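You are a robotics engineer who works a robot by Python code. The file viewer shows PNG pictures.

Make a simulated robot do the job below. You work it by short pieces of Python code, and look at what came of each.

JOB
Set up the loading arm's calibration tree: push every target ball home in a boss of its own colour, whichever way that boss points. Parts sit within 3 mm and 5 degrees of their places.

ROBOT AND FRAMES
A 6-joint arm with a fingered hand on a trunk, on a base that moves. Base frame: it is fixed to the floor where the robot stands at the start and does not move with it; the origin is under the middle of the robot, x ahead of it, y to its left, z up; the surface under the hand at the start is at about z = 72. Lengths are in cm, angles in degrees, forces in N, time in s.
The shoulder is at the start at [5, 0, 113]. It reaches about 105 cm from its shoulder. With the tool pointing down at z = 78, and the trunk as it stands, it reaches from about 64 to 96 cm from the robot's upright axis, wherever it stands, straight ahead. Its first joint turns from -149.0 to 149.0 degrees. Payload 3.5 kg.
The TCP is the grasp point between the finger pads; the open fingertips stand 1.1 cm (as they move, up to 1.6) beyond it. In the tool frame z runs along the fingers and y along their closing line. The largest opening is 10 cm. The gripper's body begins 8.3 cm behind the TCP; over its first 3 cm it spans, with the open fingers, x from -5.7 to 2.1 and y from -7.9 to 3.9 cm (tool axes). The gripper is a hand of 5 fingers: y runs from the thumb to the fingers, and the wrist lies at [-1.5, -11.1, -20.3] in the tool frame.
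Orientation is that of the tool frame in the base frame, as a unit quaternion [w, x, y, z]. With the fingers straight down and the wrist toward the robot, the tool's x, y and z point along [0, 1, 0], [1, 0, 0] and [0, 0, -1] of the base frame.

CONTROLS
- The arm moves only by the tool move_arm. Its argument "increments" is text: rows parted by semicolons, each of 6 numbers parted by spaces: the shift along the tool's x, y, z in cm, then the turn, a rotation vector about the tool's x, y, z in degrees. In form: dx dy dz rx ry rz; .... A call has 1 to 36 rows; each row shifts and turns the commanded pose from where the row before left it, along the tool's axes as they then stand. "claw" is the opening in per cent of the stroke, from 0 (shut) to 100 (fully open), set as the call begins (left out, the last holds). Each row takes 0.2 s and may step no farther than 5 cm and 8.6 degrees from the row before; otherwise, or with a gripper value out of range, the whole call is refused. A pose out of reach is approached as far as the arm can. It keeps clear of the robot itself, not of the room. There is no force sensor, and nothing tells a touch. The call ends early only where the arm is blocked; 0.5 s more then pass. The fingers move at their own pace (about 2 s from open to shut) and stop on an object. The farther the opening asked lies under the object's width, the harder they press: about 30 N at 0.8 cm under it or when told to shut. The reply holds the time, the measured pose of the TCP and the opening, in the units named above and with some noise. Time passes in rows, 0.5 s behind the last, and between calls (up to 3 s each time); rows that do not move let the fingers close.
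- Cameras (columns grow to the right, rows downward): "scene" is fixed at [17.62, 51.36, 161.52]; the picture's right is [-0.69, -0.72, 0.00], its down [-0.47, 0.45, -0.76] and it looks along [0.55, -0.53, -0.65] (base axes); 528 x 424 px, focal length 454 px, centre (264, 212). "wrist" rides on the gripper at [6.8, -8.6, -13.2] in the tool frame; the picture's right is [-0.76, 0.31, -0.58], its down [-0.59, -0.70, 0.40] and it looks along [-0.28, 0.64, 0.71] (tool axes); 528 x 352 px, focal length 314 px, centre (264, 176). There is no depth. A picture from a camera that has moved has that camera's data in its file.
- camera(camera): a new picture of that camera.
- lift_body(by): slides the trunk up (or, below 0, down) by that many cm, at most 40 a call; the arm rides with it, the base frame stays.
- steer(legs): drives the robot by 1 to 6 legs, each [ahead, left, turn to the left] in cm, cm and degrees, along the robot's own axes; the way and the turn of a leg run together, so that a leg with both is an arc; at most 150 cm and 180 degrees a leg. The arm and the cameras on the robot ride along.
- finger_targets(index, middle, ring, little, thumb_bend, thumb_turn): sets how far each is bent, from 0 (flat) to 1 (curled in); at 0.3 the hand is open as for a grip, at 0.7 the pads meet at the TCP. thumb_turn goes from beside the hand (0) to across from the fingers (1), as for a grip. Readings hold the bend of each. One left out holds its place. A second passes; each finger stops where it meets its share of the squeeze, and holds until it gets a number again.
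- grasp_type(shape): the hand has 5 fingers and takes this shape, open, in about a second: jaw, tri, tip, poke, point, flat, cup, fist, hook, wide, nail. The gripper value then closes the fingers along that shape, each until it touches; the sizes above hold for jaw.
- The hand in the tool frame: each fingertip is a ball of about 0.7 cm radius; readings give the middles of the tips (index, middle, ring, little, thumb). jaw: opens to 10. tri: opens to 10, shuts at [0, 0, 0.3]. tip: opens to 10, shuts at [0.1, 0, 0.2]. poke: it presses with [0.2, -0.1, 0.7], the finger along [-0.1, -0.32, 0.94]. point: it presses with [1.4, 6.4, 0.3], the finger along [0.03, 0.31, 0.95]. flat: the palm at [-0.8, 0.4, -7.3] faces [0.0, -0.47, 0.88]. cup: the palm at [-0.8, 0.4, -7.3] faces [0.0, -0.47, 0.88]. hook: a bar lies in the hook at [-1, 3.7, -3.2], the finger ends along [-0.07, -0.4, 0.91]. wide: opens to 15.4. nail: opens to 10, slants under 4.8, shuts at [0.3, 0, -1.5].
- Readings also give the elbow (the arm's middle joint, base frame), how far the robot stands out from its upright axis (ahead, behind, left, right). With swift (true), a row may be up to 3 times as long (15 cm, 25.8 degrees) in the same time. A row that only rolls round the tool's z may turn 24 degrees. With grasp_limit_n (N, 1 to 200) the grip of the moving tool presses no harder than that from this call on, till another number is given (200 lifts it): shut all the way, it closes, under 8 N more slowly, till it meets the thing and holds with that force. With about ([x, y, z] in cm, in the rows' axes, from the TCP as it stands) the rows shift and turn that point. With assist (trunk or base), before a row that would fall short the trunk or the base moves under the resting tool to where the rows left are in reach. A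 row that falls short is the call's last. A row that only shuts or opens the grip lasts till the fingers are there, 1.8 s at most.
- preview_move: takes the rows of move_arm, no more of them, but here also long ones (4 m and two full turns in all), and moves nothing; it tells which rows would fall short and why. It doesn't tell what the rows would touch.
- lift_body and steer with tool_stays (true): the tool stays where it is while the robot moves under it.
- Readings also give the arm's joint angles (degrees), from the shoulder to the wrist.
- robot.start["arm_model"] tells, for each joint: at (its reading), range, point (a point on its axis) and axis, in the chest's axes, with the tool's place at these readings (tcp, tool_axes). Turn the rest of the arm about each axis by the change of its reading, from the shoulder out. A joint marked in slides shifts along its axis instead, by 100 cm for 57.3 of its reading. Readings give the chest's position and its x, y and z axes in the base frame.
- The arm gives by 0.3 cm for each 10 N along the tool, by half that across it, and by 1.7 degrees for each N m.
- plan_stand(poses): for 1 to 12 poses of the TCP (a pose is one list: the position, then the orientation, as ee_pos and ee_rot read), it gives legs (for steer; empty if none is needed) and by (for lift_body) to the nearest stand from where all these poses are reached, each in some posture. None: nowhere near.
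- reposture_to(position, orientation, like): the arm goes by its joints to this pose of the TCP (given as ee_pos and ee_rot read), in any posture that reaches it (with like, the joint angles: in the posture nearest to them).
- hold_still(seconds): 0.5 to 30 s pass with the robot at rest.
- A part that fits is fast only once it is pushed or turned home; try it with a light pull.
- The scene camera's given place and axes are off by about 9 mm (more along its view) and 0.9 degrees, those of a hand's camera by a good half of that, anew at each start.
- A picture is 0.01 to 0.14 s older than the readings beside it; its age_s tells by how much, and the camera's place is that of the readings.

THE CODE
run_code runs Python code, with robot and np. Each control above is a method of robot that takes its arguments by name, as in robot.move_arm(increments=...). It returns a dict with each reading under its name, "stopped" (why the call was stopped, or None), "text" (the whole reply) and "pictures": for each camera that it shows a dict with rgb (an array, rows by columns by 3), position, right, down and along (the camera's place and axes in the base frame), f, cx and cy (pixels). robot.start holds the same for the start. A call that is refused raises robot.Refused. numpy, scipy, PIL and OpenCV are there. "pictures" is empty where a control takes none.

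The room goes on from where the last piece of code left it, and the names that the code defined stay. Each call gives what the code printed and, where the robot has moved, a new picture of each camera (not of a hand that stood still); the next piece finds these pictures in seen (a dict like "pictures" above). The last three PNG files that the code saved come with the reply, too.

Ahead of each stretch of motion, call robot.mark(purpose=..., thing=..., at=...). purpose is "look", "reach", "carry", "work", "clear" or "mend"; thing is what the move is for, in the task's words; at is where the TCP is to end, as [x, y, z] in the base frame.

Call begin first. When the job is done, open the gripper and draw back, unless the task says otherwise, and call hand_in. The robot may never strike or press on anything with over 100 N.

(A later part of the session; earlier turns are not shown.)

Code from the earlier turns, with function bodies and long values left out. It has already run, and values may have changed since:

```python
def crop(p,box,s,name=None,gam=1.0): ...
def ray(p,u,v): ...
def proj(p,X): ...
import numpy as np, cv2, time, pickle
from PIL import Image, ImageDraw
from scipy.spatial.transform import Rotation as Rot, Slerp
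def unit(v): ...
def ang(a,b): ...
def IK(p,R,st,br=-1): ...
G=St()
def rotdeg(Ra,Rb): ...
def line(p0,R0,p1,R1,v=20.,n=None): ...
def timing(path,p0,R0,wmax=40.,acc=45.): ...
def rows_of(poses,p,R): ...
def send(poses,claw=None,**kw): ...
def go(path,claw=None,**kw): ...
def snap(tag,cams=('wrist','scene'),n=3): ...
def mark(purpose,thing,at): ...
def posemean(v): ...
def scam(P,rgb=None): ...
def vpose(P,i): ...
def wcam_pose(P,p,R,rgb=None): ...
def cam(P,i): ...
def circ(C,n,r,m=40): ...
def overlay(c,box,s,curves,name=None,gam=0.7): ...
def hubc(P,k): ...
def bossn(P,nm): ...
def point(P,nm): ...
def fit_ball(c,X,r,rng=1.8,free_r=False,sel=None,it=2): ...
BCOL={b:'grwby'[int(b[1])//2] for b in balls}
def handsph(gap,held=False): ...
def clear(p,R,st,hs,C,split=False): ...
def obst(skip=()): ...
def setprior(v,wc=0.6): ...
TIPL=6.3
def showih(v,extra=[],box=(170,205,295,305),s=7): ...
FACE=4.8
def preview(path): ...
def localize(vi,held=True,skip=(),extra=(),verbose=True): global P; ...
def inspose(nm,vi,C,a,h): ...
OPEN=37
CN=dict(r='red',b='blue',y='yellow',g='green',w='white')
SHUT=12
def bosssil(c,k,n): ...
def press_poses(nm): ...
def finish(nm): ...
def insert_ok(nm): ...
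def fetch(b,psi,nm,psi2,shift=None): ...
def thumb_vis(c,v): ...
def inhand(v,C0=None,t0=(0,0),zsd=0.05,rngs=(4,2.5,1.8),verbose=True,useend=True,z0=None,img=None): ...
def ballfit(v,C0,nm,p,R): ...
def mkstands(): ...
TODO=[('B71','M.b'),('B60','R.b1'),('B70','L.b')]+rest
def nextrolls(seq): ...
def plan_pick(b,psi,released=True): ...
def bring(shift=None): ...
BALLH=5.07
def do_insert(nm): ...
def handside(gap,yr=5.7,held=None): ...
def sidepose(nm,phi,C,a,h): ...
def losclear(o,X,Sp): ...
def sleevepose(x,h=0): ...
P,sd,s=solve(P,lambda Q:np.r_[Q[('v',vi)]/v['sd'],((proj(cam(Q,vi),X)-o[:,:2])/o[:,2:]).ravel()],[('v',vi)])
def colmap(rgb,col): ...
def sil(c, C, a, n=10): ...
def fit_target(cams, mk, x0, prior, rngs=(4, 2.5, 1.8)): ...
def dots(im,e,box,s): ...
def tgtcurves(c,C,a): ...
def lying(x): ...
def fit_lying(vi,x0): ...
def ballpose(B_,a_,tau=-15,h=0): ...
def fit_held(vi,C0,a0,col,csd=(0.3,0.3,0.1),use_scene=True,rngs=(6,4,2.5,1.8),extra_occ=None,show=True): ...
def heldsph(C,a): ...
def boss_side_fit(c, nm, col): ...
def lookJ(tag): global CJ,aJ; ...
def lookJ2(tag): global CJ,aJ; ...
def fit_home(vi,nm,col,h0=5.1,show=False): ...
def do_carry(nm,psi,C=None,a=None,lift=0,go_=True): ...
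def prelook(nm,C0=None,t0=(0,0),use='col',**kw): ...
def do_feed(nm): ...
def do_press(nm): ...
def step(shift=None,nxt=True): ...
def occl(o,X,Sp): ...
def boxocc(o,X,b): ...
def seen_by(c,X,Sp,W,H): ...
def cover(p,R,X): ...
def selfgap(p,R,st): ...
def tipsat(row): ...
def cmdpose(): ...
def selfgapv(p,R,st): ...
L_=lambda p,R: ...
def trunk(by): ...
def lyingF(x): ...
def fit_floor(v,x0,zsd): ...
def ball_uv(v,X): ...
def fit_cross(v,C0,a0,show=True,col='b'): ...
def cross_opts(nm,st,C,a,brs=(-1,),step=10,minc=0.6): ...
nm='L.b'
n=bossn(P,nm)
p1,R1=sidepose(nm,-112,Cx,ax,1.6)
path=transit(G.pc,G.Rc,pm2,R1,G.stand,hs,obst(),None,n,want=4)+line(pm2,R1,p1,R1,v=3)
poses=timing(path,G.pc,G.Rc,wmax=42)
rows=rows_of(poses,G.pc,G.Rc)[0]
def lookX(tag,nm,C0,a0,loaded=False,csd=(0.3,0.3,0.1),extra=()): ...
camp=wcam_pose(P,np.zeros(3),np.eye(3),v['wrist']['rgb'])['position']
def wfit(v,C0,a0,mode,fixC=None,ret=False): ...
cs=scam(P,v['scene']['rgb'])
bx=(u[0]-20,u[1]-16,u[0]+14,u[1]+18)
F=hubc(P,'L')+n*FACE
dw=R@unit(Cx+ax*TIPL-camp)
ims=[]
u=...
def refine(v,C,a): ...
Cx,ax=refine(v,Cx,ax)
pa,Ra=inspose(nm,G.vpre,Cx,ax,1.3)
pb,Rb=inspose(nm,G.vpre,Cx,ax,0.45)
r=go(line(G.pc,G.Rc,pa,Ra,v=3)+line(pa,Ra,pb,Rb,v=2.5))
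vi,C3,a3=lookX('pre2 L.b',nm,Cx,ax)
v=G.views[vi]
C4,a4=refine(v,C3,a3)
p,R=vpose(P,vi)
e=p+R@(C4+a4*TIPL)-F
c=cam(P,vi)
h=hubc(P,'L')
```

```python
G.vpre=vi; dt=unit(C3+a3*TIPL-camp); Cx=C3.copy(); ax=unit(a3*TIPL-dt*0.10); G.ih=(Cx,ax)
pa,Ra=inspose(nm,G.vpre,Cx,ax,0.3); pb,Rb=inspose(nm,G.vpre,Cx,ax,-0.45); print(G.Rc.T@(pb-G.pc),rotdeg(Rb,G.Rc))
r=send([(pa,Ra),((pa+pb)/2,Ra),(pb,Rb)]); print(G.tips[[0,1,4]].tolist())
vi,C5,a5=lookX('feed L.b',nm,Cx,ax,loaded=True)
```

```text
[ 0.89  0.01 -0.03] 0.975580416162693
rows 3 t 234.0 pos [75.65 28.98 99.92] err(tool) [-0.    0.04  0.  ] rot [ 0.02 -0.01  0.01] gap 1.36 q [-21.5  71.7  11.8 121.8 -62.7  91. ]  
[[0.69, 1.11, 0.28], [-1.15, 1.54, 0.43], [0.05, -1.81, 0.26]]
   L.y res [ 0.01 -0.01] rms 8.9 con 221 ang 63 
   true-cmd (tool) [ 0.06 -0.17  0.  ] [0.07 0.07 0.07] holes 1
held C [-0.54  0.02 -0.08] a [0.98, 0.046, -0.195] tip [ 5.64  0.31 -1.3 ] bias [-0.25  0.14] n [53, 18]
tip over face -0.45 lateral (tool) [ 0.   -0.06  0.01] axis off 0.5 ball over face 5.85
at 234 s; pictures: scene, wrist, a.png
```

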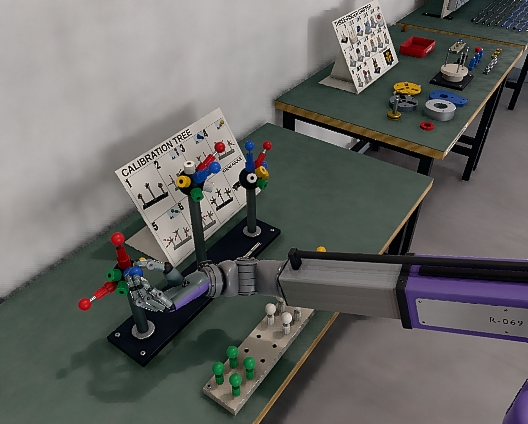

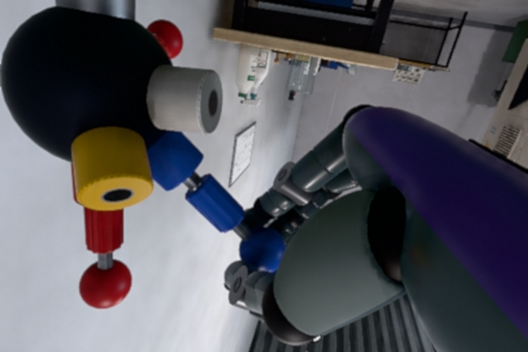

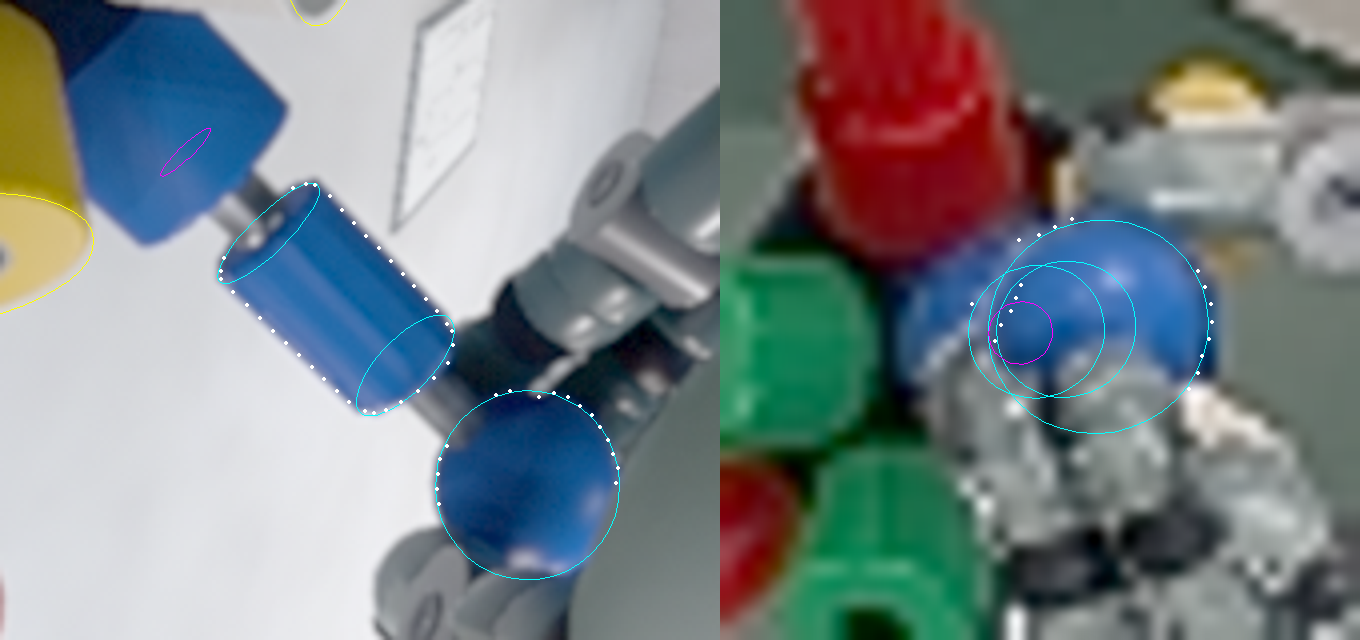

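```python
pb,pc_,Rb=press_poses(nm); print(clear(pb[None],Rb[None],G.stand,handsph(2,True)[:-9],obst()).min())
r=send(timing(line(G.pc,G.Rc,pb,Rb,v=2.5),G.pc,G.Rc)+[(pb,Rb)]*2); print(r['stopped'],G.tips)
vF=vi; offF=vpose(P,vF)[0]-G.views[vF]['pc']
def lookH(tag):
    v=snap(tag); setprior(v,0.0); v['sd']=np.array([.1,.1,.1,.12,.12,.12]); v['loaded']=True; vi=len(G.views)-1
    p,R=localize(vi,held=False); best=None
    C,a=fit_held(vi,R.T@(F+n*5.1-p),R.T@-n,nm[2],csd=(0.3,0.3,0.3),rngs=(6,4,2.5,1.8))
    print('ball over face %.2f'%((p+R@C-F)@n),'axis off %.1f'%ang(R@a,-n),'give (tool)',R.T@(p-v['pc']-offF),'along n %.2f'%((p-v['pc']-offF)@n)); return vi,C,a
vi,C6,a6=lookH('press L.b')
```

```text
2.0861229440938405
rows 7 t 236.0 pos [76.81 28.79 98.95] err(tool) [0.07 0.02 0.05] rot [ 0.02 -0.01  0.01] gap 1.22 q [-21.1  71.2  12.4 121.8 -63.3  90.8]  
None [[ 0.62  0.94  0.2 ]
 [-1.08  1.74  0.45]
 [-2.79  0.79  0.17]
 [-4.27  0.92 -1.01]
 [ 0.   -1.53  0.31]]
   true-cmd (tool) [ 0.02  0.   -0.03] [0.07 0.08 0.11] holes 0
held C [-1.17 -0.04 -0.08] a [0.979, 0.032, -0.202] tip [ 5.    0.16 -1.35] bias [-0.36 -0.28] n [39, 14]
ball over face 5.04 axis off 1.3 give (tool) [-0.04  0.17 -0.03] along n 0.02
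at 236 s; pictures: scene, wrist, a.png
```

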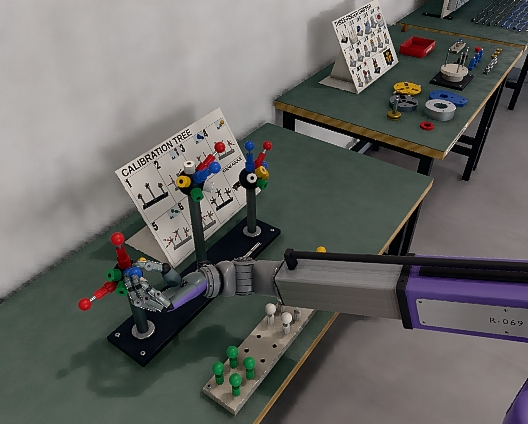

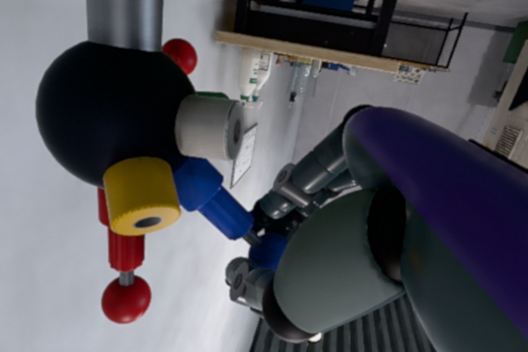

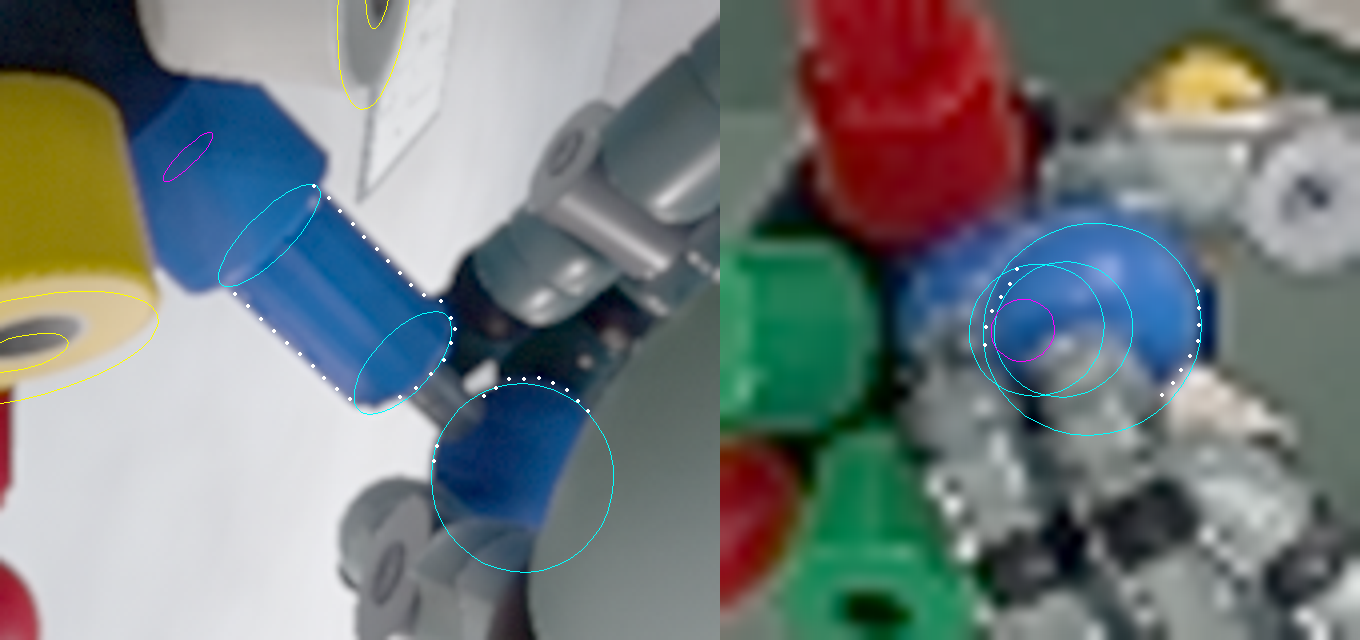

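```python
pb2=G.pc-n*0.45
r=send([(pb2,G.Rc)]*3); print(r['stopped'],G.tips)
vi,C7,a7=lookH('press2 L.b')
```

```text
rows 3 t 237.1 pos [76.87 28.67 98.75] err(tool) [-0.21 -0.03 -0.04] rot [0.02 0.1  0.04] gap 1.23 q [-21.   71.1  12.6 121.7 -63.6  90.8]  
None [[ 0.54  1.09  0.27]
 [-1.05  1.57  0.35]
 [-2.79  0.79  0.17]
 [-4.27  0.92 -1.01]
 [ 0.24 -1.32  0.25]]
   true-cmd (tool) [-0.18  0.01 -0.02] [0.01 0.12 0.1 ] holes 0
held C [-1.45 -0.04 -0.01] a [0.981, 0.018, -0.194] tip [ 4.73  0.07 -1.23] bias [-0.21 -0.48] n [36, 12]
ball over face 5.08 axis off 1.8 give (tool) [-0.24  0.18 -0.02] along n 0.22
at 237 s; pictures: scene, wrist, a.png
```

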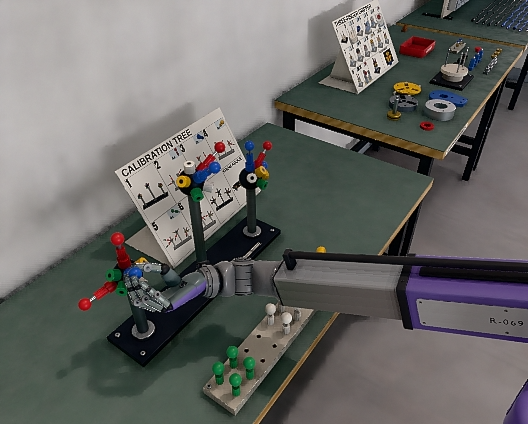

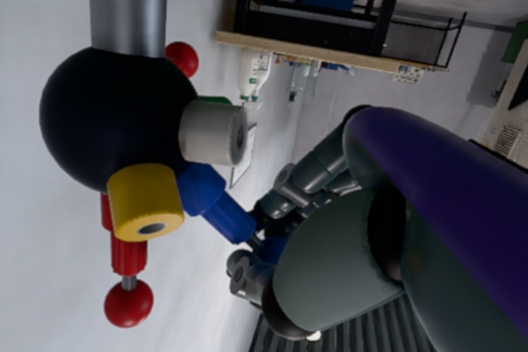

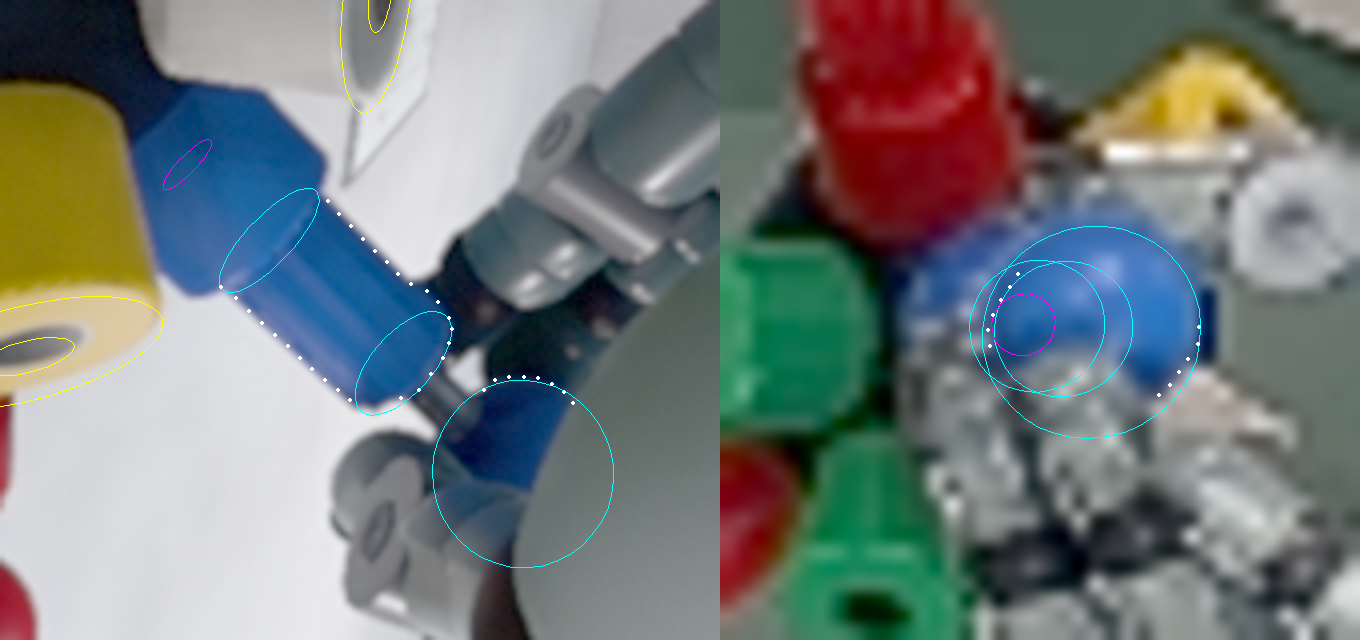

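```python
pu=G.pc+n*0.58
r=send([((G.pc+pu)/2,G.Rc),(pu,G.Rc)]); print(r['stopped'],G.tips)
vi,C8,a8=lookH('pull L.b')
ims=[]
for i in (vi-2,vi-1,vi):
    c=cam(P,i); u=proj(c,F).astype(int); ims.append(np.array(crop(c,(u[0]-35,u[1]-35,u[0]+55,u[1]+55),6,gam=0.55)))
Image.fromarray(np.concatenate(ims,1)).save('b.png')
```

```text
rows 2 t 238.1 pos [76.83 28.63 98.93] err(tool) [ 0.24 -0.11 -0.06] rot [-0.08  0.38 -0.04] gap 1.28 q [-21.1  71.3  12.4 121.7 -63.2  90.9]  
None [[ 0.55  1.02  0.25]
 [-1.07  1.75  0.42]
 [-2.87  0.83  0.04]
 [-4.27  0.92 -1.01]
 [ 0.02 -1.33  0.2 ]]
   true-cmd (tool) [ 0.21 -0.09 -0.01] [-0.01  0.41  0.05] holes 0
held C [-1.22 -0.01 -0.1 ] a [0.979, 0.022, -0.201] tip [ 4.95  0.13 -1.36] bias [-0.33 -0.26] n [37, 11]
ball over face 5.05 axis off 1.9 give (tool) [ 0.15  0.08 -0.01] along n -0.15
at 238 s; pictures: scene, wrist, a.png, b.png
```

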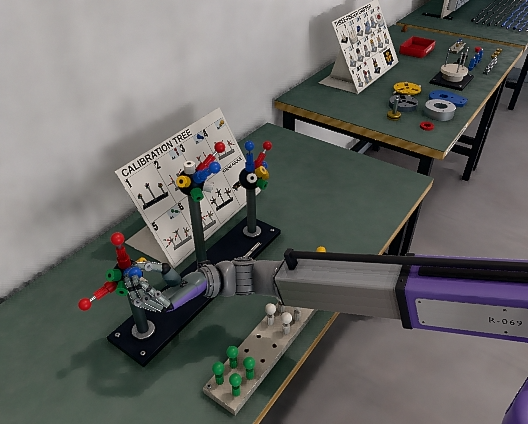

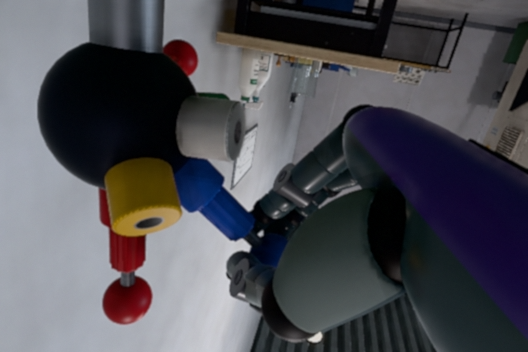

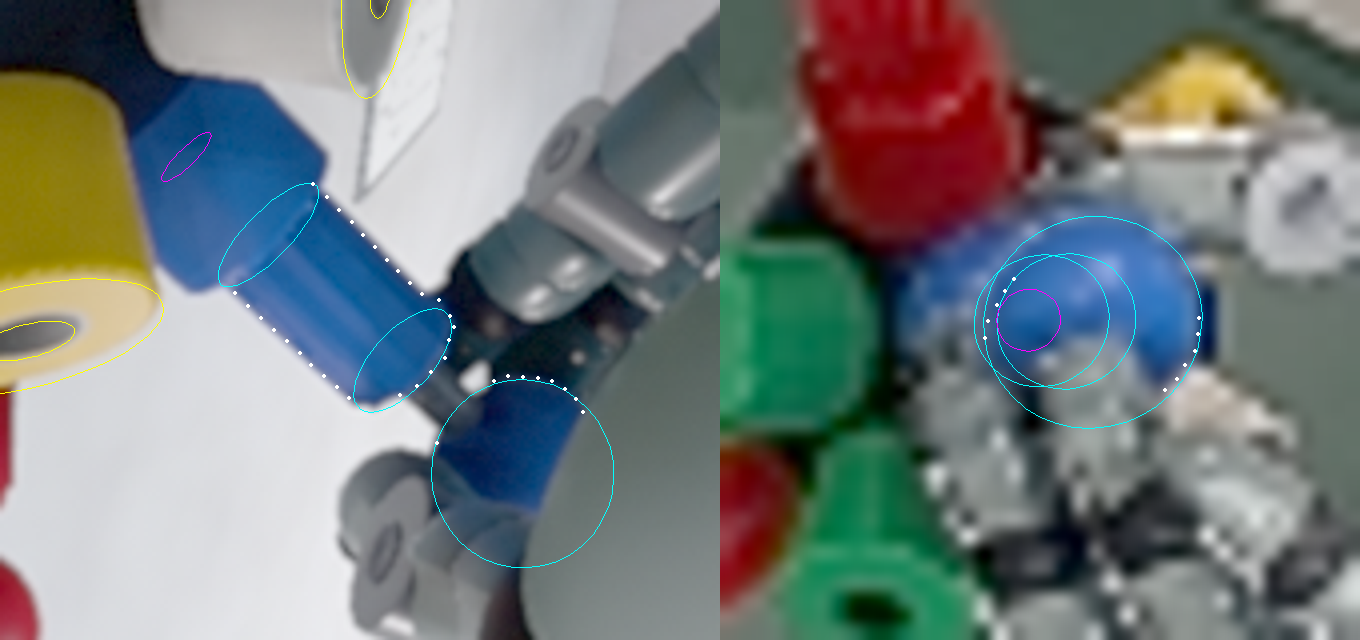

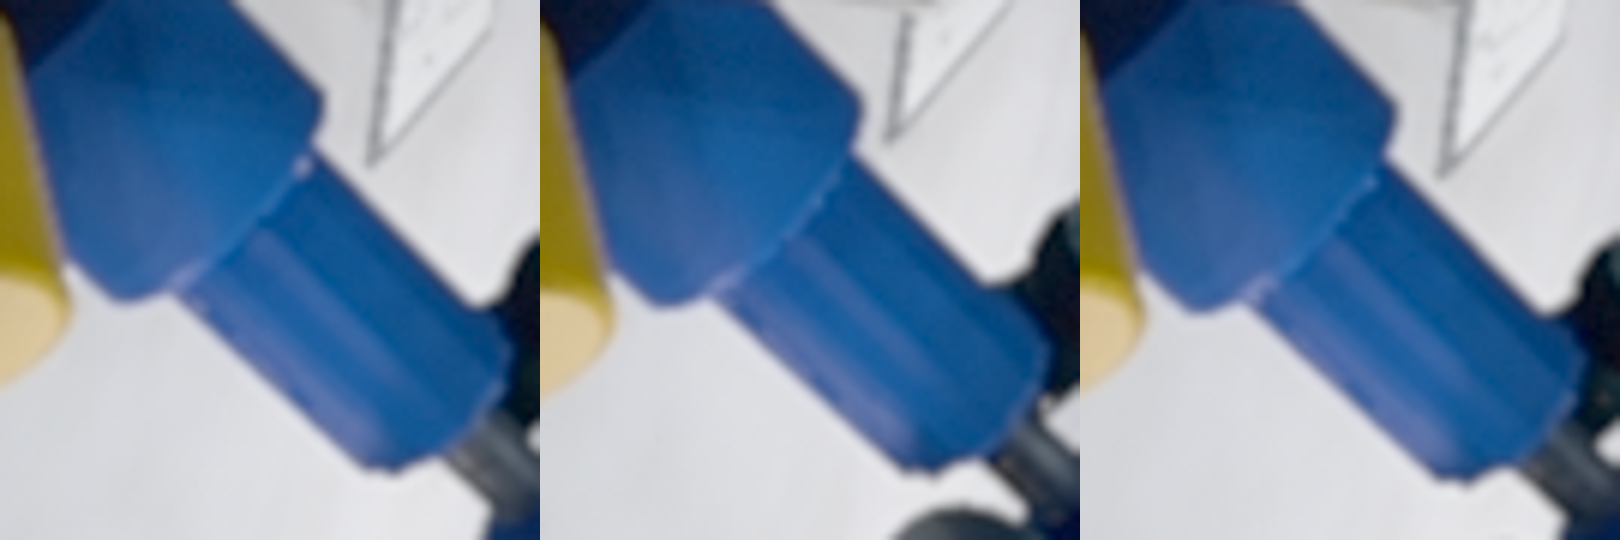

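```python
finish('L.b'); TODO.pop(0)
pc_,Rc_=cmdpose(); print(pc_-G.pc,np.degrees(Rot.from_matrix(Rc_@G.Rc.T).as_rotvec()))
for i in range(66,len(G.views)):
    w_=G.views[i]; print(i,w_['tag'],(posemean(w_)[0]-w_['pc']).round(2))
GB=np.array([-0.09,0.17,0.19])
def do_pick(b,psi,released=True):
    pre,path,p1=plan_pick(b,psi,released)
    pv=preview(pre+path); assert 'short' not in pv[1],pv
    if released:
        mark('clear',CN[G.done[-1][1][2]]+' target ball, now home',pre[-1][0])
        r=send([(G.pc,G.Rc)],claw=OPEN)
    mark('reach',CN[BCOL[b]]+' target ball',p1)
    r=go(pre+path)
    assert not r['stopped'] and np.linalg.norm(G.pm-G.pc)<0.6
    v=snap('open '+b,n=3); setprior(v,0.3); G.vopen=v
    return close_on(b,v)
def close_on(b,v,force=False):
    c=wcam_pose(P,np.zeros(3),np.eye(3),v['wrist']['rgb'])
    uv,_,m,k=fit_ball(c,GB,1.2,rng=4,it=1); uv,_,m,k=fit_ball(c,c['position']+ray(c,*uv)*np.linalg.norm(GB-c['position']),1.2,rng=2)
    p,R=v['prior']; Xr=R.T@(point(P,b)-p); d=unit(ray(c,*uv)); 
    # on the camera's ray, nearest to where the readings put the ball
    X=c['position']+d*((Xr-c['position'])@d); e=X-GB
    print('ball in open hand',X,'med %.2f n %d'%(m,k),'by readings',Xr)
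    assert force or (m<0.45 and np.abs(e).max()<0.6 and np.linalg.norm(X-Xr)<0.35)
    p2=G.pc+G.Rc@e
    r=send([(p2,G.Rc),(p2,G.Rc)],claw=SHUT); print('tips',G.tips[[0,1,4]].tolist())
    if G.tips[4][1]<-1.9: r=send([(p2,G.Rc)]); print('tips',G.tips[[0,1,4]].tolist())
    G.held=b; G.present.discard(b)
    v=snap('grip '+b,n=2); setprior(v,0.3); print('ball by readings',v['prior'][1].T@(point(P,b)-v['prior'][0])); return v
ps=nextrolls(TODO[:4]); print(TODO[0],[int(x) for x in ps]); pre,path,p1=plan_pick(TODO[0][0],ps[0]); print(preview(pre+path))
```

```text
[ 0.02 -0.17 -0.03] [-0.02  0.   -0.07]
66 neck pull3 [ 0.29 -0.03 -0.02]
67 open B70 [-0.12 -0.13  0.24]
68 grip B70 [-0.14 -0.11  0.25]
69 pre L.b [ 0.04 -0.11 -0.21]
70 lost [ 0.04 -0.11 -0.21]
71 search [ 4.01  8.84 -1.8 ]
72 gap [ 0.11  0.02 -0.03]
73 low [-0.   -0.13  0.04]
74 over floor [ 0.   -0.01 -0.32]
75 at floor ball [-0.05 -0.05 -0.12]
76 floor grip [ 0.03  0.08 -0.1 ]
77 floor lift [ 0.1  -0.12  0.07]
78 gap low [ 0.04 -0.08  0.05]
79 gap high [-0.04 -0.01 -0.13]
80 pre L.b [ 0.13 -0.21  0.1 ]
81 pre2 L.b [ 0.03 -0.16 -0.1 ]
82 feed L.b [ 0.05 -0.11  0.01]
83 press L.b [ 0.   -0.02 -0.04]
84 press2 L.b [-0.16  0.01  0.07]
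85 pull L.b [ 0.19 -0.1  -0.07]
('B81', 'R.y2') [-50, 0, -50, -40, -55, -50, -65, -100]
transit len 46 (direct 44) rot 208 (direct 157) clear [1.6 2.1 2.7 4.2 3.  4.7 7.4 6.9 6.3 6.3 6.8 4.5 2.6 2. ] min 1.6 margin [126.6  30.9  10.4  41.8  26.3  82.9] bend max -65
pick B81 q [  9.   77.    6.3  37.6 -67.4 -81.4] clear at rack 1.02
(32, 'every row is in reach')
at 238 s; pictures: scene, wrist
```

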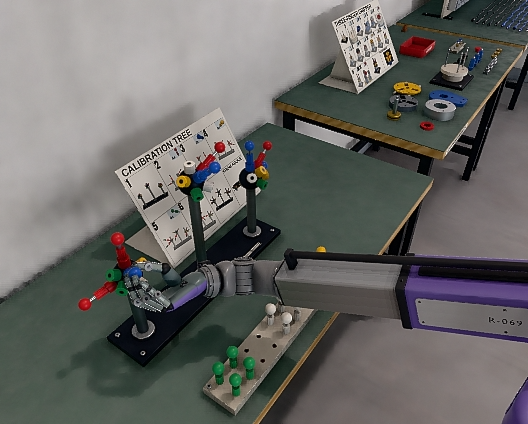

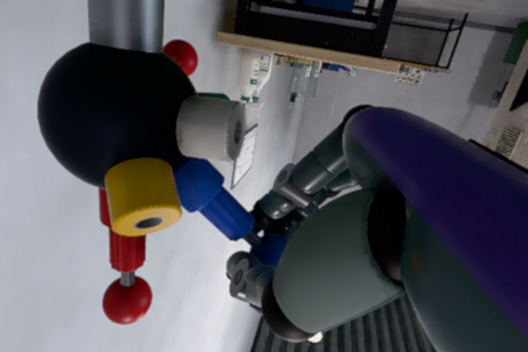

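```python
G.pc,G.Rc=pc_,Rc_
def griplook(v):
    C,a=inhand(v,C0=GB,rngs=(5,3,1.5)); showih(v,s=6).save('c.png'); zb=(v['prior'][1].T@(point(P,G.held)-v['prior'][0]))[2]
    t=v['tips']; ok=1.3<t[0][1]<2.1 and 1.3<t[1][1]<2.1 and -2.1<t[4][1]<-1.2 and -0.05<zb<0.36 and -0.36<C[0]<0.1; print('grip ok' if ok else 'GRIP BAD'); return ok
fetch('B81',ps[0],'R.y2',ps[1])
```

```text
transit len 46 (direct 44) rot 207 (direct 157) clear [1.6 2.1 2.8 4.  3.  4.9 7.6 7.2 6.5 6.6 7.  4.5 2.6 2. ] min 1.6 margin [126.7  30.9  10.4  41.9  25.4  82.9] bend max -65
pick B81 q [  9.   77.    6.3  37.6 -67.4 -81.4] clear at rack 1.02
rows 1 t 239.8 pos [76.63 28.55 99.05] err(tool) [-0.04 -0.05 -0.01] rot [0.   0.06 0.1 ] gap 3.64 q [-21.   71.3  12.4 121.7 -63.3  90.8]  
rows 32 t 246.6 pos [ 67.06 -13.1   79.43] err(tool) [-0.03  0.08  0.  ] rot [-0.05  0.25 -0.15] gap 3.67 q [  8.8  77.3   6.2  37.7 -67.6 -81.3]  
ball in open hand [-0.21  0.    0.18] med 0.38 n 31 by readings [-0.1   0.09  0.19]
rows 2 t 247.7 pos [ 66.97 -13.34  79.49] err(tool) [ 0.06 -0.01 -0.05] rot [-0.05  0.25 -0.15] gap 1.81 q [  9.1  77.3   6.2  37.7 -67.8 -81.4]  
tips [[0.75, 1.71, 0.41], [-1.11, 1.58, 0.38], [-0.03, -1.46, 0.16]]
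ball by readings [-0.06  0.37  0.2 ]
in hand C [-0.08  0.28  0.22] tilt deg [-0.73 -0.53] tip [-0.16  0.22  6.52] bias 0.73 med 0.19 n 25/29
grip ok
transit len 26 (direct 24) rot 96 (direct 95) clear [1.8 2.5 3.1 3.2 3.7 4.9 6.6 8.3 7.7 6.1 4.9 3.9 3.7 3.4] min 1.8 margin [121.6  29.2   4.9  38.1  34.8  89.4] bend max -70
q at standoff [ 23.4  67.2  16.2 126.3 -79.3 -77.3] home [ 19.6  67.3  16.3 128.3 -76.5 -79.4]
rows 18 t 252.5 pos [ 84.39 -26.61  93.03] err(tool) [-0.1  0.1  0. ] rot [ 0.12  0.05 -0.  ] gap 1.52 q [ 23.3  67.4  16.1 126.3 -79.2 -77.1]  
   R.y1 res [ 0.01 -0.08] rms 5.8 con 195 ang 55 
   R.g res [0.   0.07] rms 2.8 con 72 ang 41 
   R.y2 res [0.04 0.01] rms 4.4 con 106 ang 24 
   true-cmd (tool) [0.06 0.01 0.06] [0.08 0.06 0.01] holes 3
in hand C [-0.11  0.17  0.23] tilt deg [ 0.44 -1.45] tip [-0.06  0.01  6.52] bias 0.22 med 0.22 n 27/29
in hand C [-0.09  0.18  0.23] tilt deg [-0.87  0.33] tip [-0.18  0.22  6.53] bias -0.23 med 0.18 n 27/33
   tips [[0.56, 1.59, 0.38], [-1.14, 1.53, 0.37], [-0.01, -1.69, 0.16]] tip-hole (tool) [ 0.09  0.04 -2.74] axis off 0.8
at 252 s; pictures: scene, wrist, c.png, a.png
```

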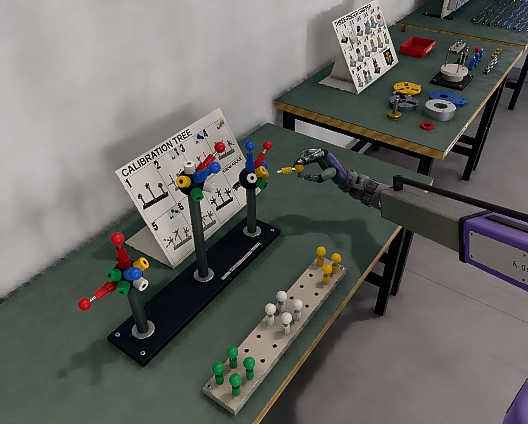

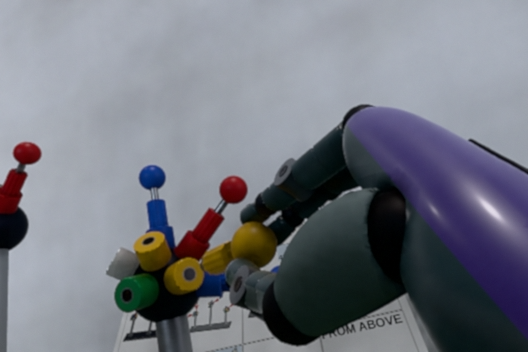

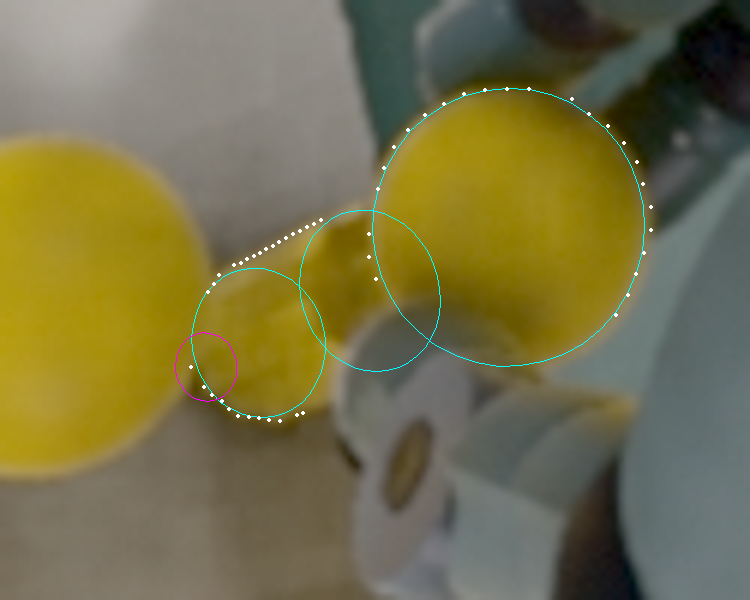

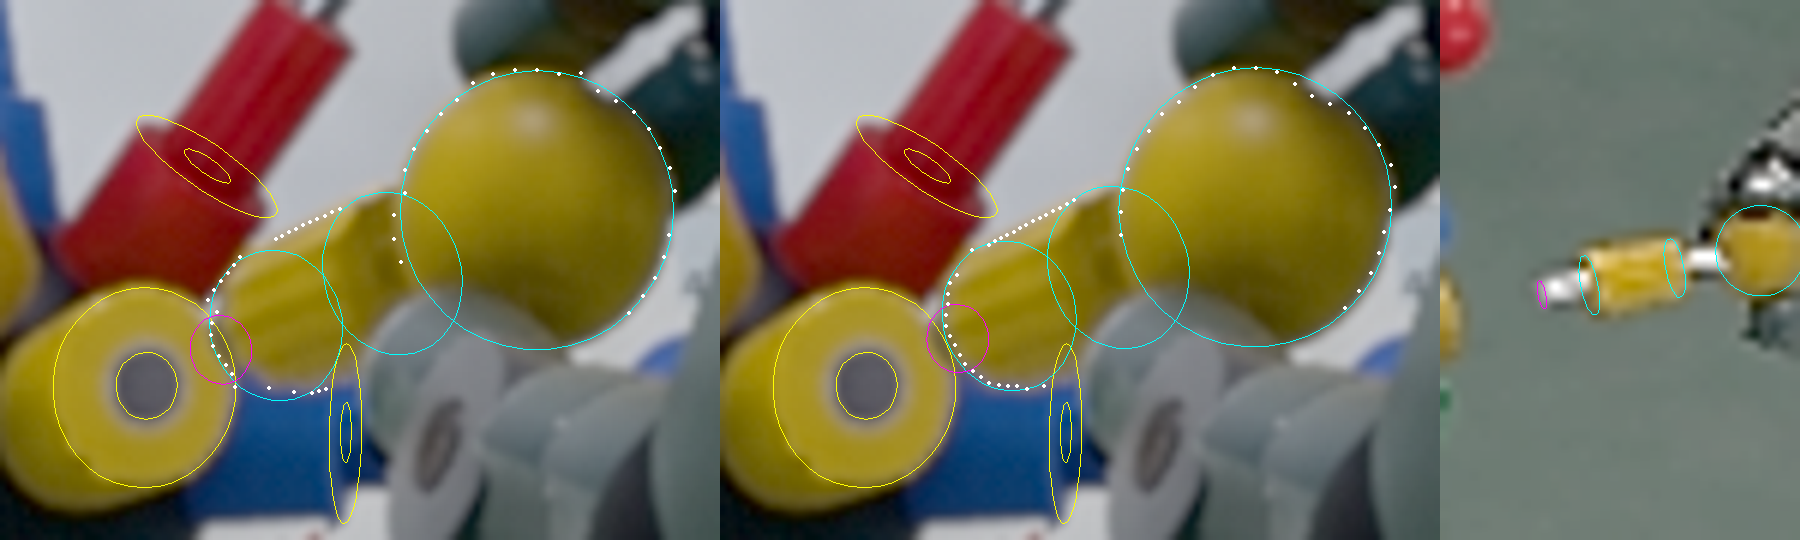

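```python
C,a=fit_held(G.vpre,*G.ih,'y',rngs=(2.5,1.8,1.5))
```

```text
held C [-0.1   0.2   0.23] a [-0.014, 0.007, 1.0] tip [-0.19  0.25  6.53] bias [-0.36 -0.13] n [44, 71]
at 252 s; pictures: a.png
```

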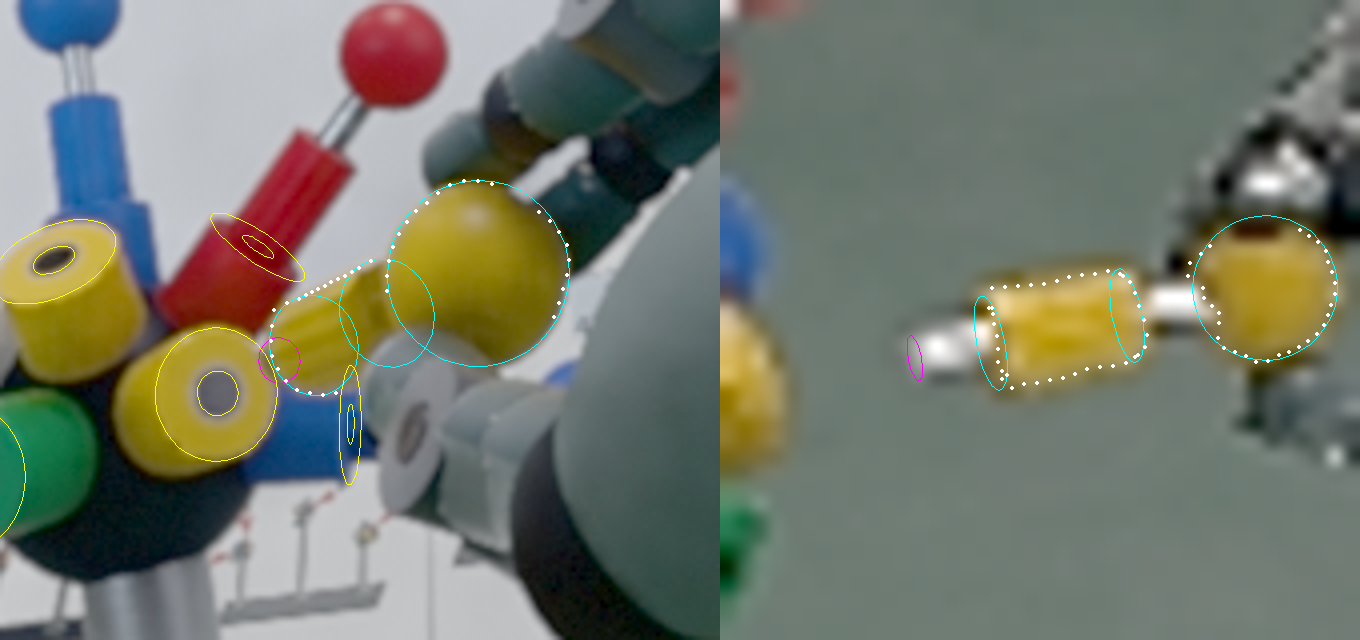

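```python
G.ih=(C,a)
def step(shift=None,nxt=True):
    nm=TODO[0][1]; assert nm==G.nm
    if not do_feed(nm): return
    if not do_press(nm): return
    done_next(shift,nxt)
def done_next(shift=None,nxt=True):
    nm=TODO[0][1]; finish(nm); TODO.pop(0)
    pc_,Rc_=cmdpose(); print('cmd drift',pc_-G.pc,'%.2f'%rotdeg(Rc_,G.Rc)); 
    if np.linalg.norm(pc_-G.pc)<0.5: G.pc=0.3*G.pc+0.7*pc_
    if nxt: bring(shift)
step()
```

```text
rows 6 t 254.2 pos [ 85.72 -23.69  92.72] err(tool) [-0.11 -0.11 -0.08] rot [ 0.14 -0.19 -0.12] gap 1.61 q [ 20.7  67.4  16.3 127.3 -77.7 -78.3]  
   give(tool) [-0.09 -0.08 -0.02] holes 2 | ball over face 5.70 side -0.13 (med 0.34 n 27) in hand [-0.11  0.2   0.3 ] tips [[0.56, 1.59, 0.38], [-1.14, 1.53, 0.37], [-0.01, -1.69, 0.16]]
ENTERED 5.70
rows 8 t 256.3 pos [ 86.08 -22.95  92.92] err(tool) [-0.    0.05  0.31] rot [ 0.18 -0.12 -0.04] gap 1.53 q [ 20.2  67.5  16.4 127.6 -77.3 -78.6]  
   give(tool) [-0.04  0.03  0.27] holes 2 | ball over face 5.07 side 0.00 (med 0.37 n 26) in hand [-0.06  0.17  0.19] tips [[0.56, 1.59, 0.38], [-1.14, 1.53, 0.37], [0.02, -1.55, 0.22]]
HOME R.y2 height 5.07
cmd drift [-0.04  0.06  0.01] 0.04
B80 R.y1 [-50, -40, -55, -50, -50, -80, -45, -90]
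transit len 29 (direct 27) rot 97 (direct 95) clear [1.8 2.5 2.6 3.  3.9 5.  6.1 7.  5.7 4.7 3.6 2.8 2.5 2. ] min 1.7 margin [120.7  29.2   4.5  37.4  35.5  89.4] bend max -70
pick B80 q [ 10.6  76.1   4.   38.  -67.6 -83.4] clear at rack 1.02
rows 1 t 258.0 pos [ 85.99 -23.14  92.67] err(tool) [-0.2  -0.12  0.07] rot [ 0.13 -0.27 -0.05] gap 3.66 q [ 20.3  67.4  16.3 127.5 -77.4 -78.6]  
rows 18 t 261.9 pos [ 62.74 -13.97  79.3 ] err(tool) [-0.08  0.01  0.13] rot [-0.08  0.14  0.1 ] gap 3.67 q [ 10.5  76.2   3.9  38.1 -67.7 -83.3]  
ball in open hand [-0.08  0.13  0.13] med 0.35 n 38 by readings [-0.08  0.18  0.1 ]
rows 2 t 263.7 pos [ 62.54 -13.91  79.49] err(tool) [0.11 0.   0.  ] rot [-0.08  0.14  0.1 ] gap 1.54 q [ 10.5  76.3   3.8  38.1 -67.8 -83.2]  
tips [[0.62, 1.62, 0.41], [-1.09, 1.59, 0.36], [-0.01, -1.49, 0.27]]
ball by readings [-0.19  0.21  0.22]
in hand C [-0.23  0.21  0.22] tilt deg [-0.47 -0.72] tip [-0.28  0.13  6.52] bias 0.67 med 0.20 n 26/36
grip ok
transit len 29 (direct 28) rot 48 (direct 48) clear [ 1.8  2.8  3.6  4.2  4.8  5.9  7.8 10.1  9.   7.   5.6  4.9  4.1  3.4] min 1.8 margin [127.   41.2   5.9  81.1  44.6  63. ] bend max -65
q at standoff [  19.    86.3    8.9   83.3  -64.7 -109.6] home [  16.7   83.7   10.4   84.6  -62.1 -112.2]
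rows 13 t 266.7 pos [ 81.23 -19.14 102.25] err(tool) [-0.06 -0.03  0.06] rot [0.3  0.01 0.08] gap 1.56 q [  18.8   86.6    8.8   83.   -64.5 -109.2]  
   M.w2 res [-0.  -0.1] rms 2.7 con 223 ang 25 
   R.w res [0.12 0.  ] rms 5.4 con 251 ang 62 
   R.g res [0.05 0.13] rms 3.0 con 94 ang 36 
   R.y1 res [-0.05 -0.05] rms 6.4 con 105 ang 24 
   true-cmd (tool) [0.03 0.01 0.12] [0.14 0.02 0.09] holes 4
in hand C [-0.23  0.1   0.22] tilt deg [0.56 1.25] tip [-0.16  0.24  6.52] bias 0.56 med 0.14 n 25/33
in hand C [-0.23  0.13  0.23] tilt deg [0.68 0.83] tip [-0.16  0.22  6.53] bias -0.07 med 0.20 n 25/36
   tips [[0.59, 1.58, 0.37], [-1.09, 1.59, 0.36], [0.02, -1.59, 0.33]] tip-hole (tool) [ 0.08  0.04 -2.69] axis off 1.0
at 267 s; pictures: scene, wrist, b.png, c.png, a.png
```

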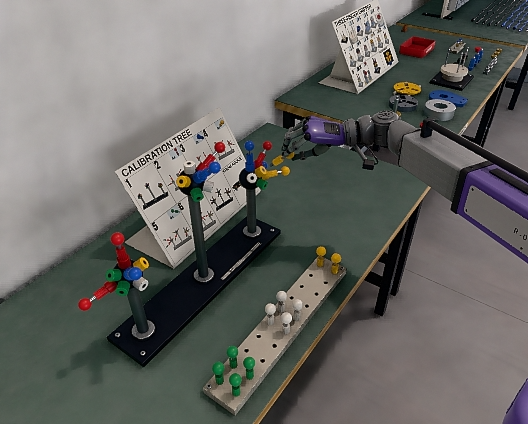

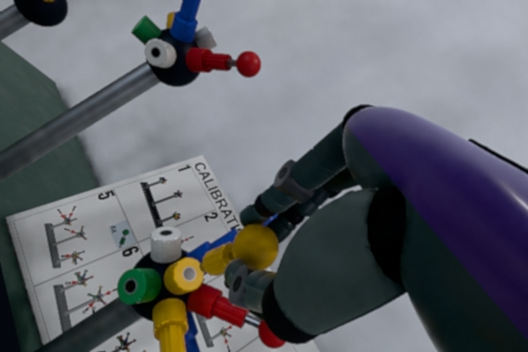

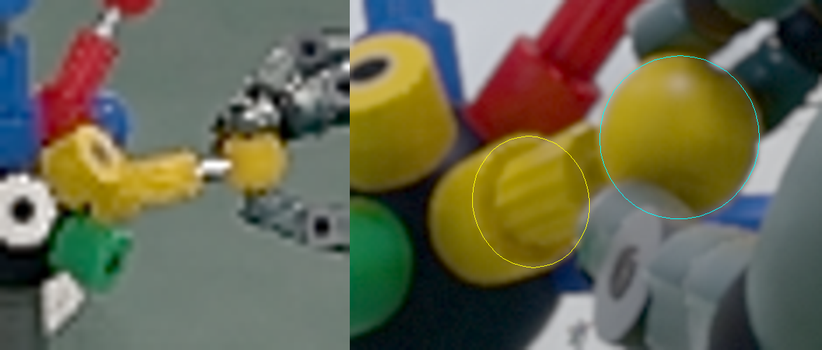

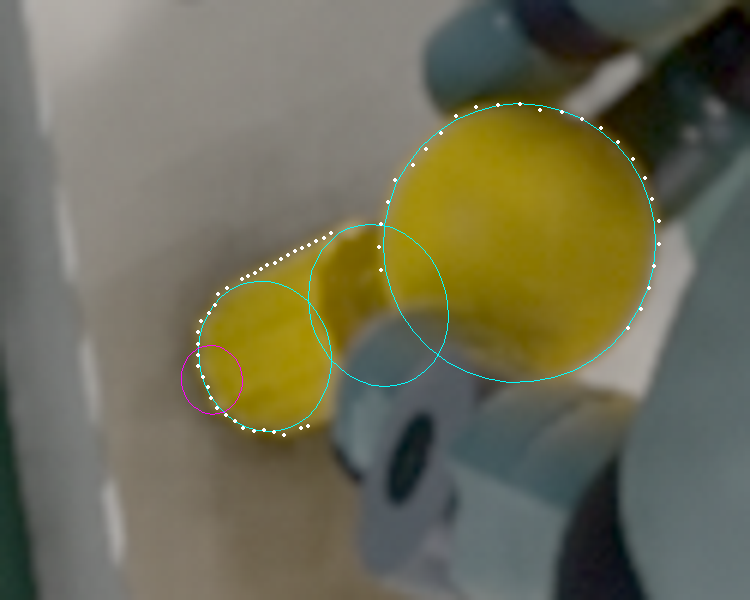

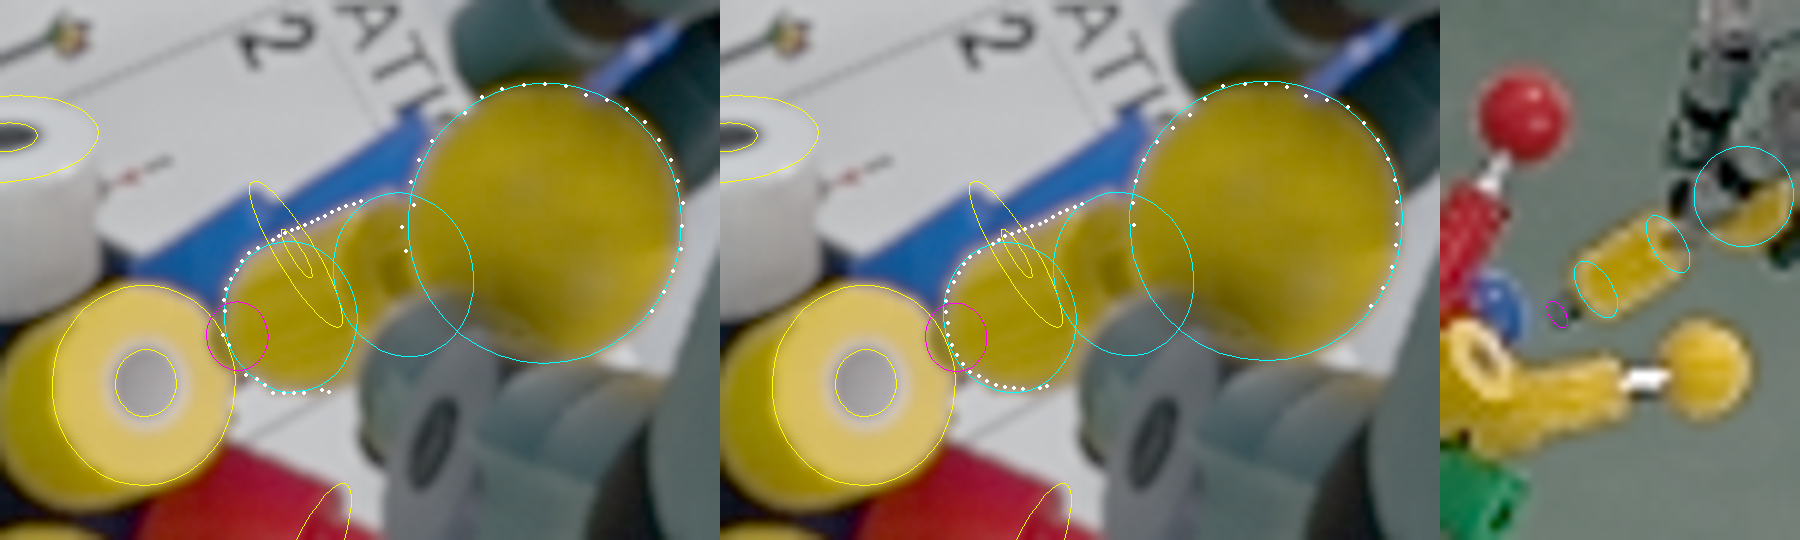

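```python
step()
```

```text
rows 6 t 268.2 pos [ 83.21 -17.77 100.27] err(tool) [ 0.05  0.14 -0.07] rot [-0.12 -0.02  0.01] gap 1.55 q [  17.1   84.9    9.7   83.8  -62.  -111.3]  
   give(tool) [ 0.01  0.04 -0.09] holes 3 | ball over face 5.84 side 0.01 (med 0.24 n 25) in hand [-0.24  0.09  0.23] tips [[0.59, 1.58, 0.37], [-1.09, 1.59, 0.36], [0.02, -1.59, 0.33]]
ENTERED 5.84
rows 8 t 270.3 pos [ 83.55 -17.64  99.86] err(tool) [0.03 0.05 0.03] rot [-0.22  0.15 -0.02] gap 1.47 q [  16.8   84.6    9.8   83.9  -61.7 -111.5]  
   give(tool) [-0.01  0.09  0.1 ] holes 3 | ball over face 5.50 side -0.06 (med 0.17 n 25) in hand [-0.27 -0.01 -0.07] tips [[0.52, 1.38, 0.44], [-1.06, 1.6, 0.36], [0.02, -1.59, 0.33]]
NOT SURE R.y1 height 5.50
at 270 s; pictures: scene, wrist, a.png, b.png
```

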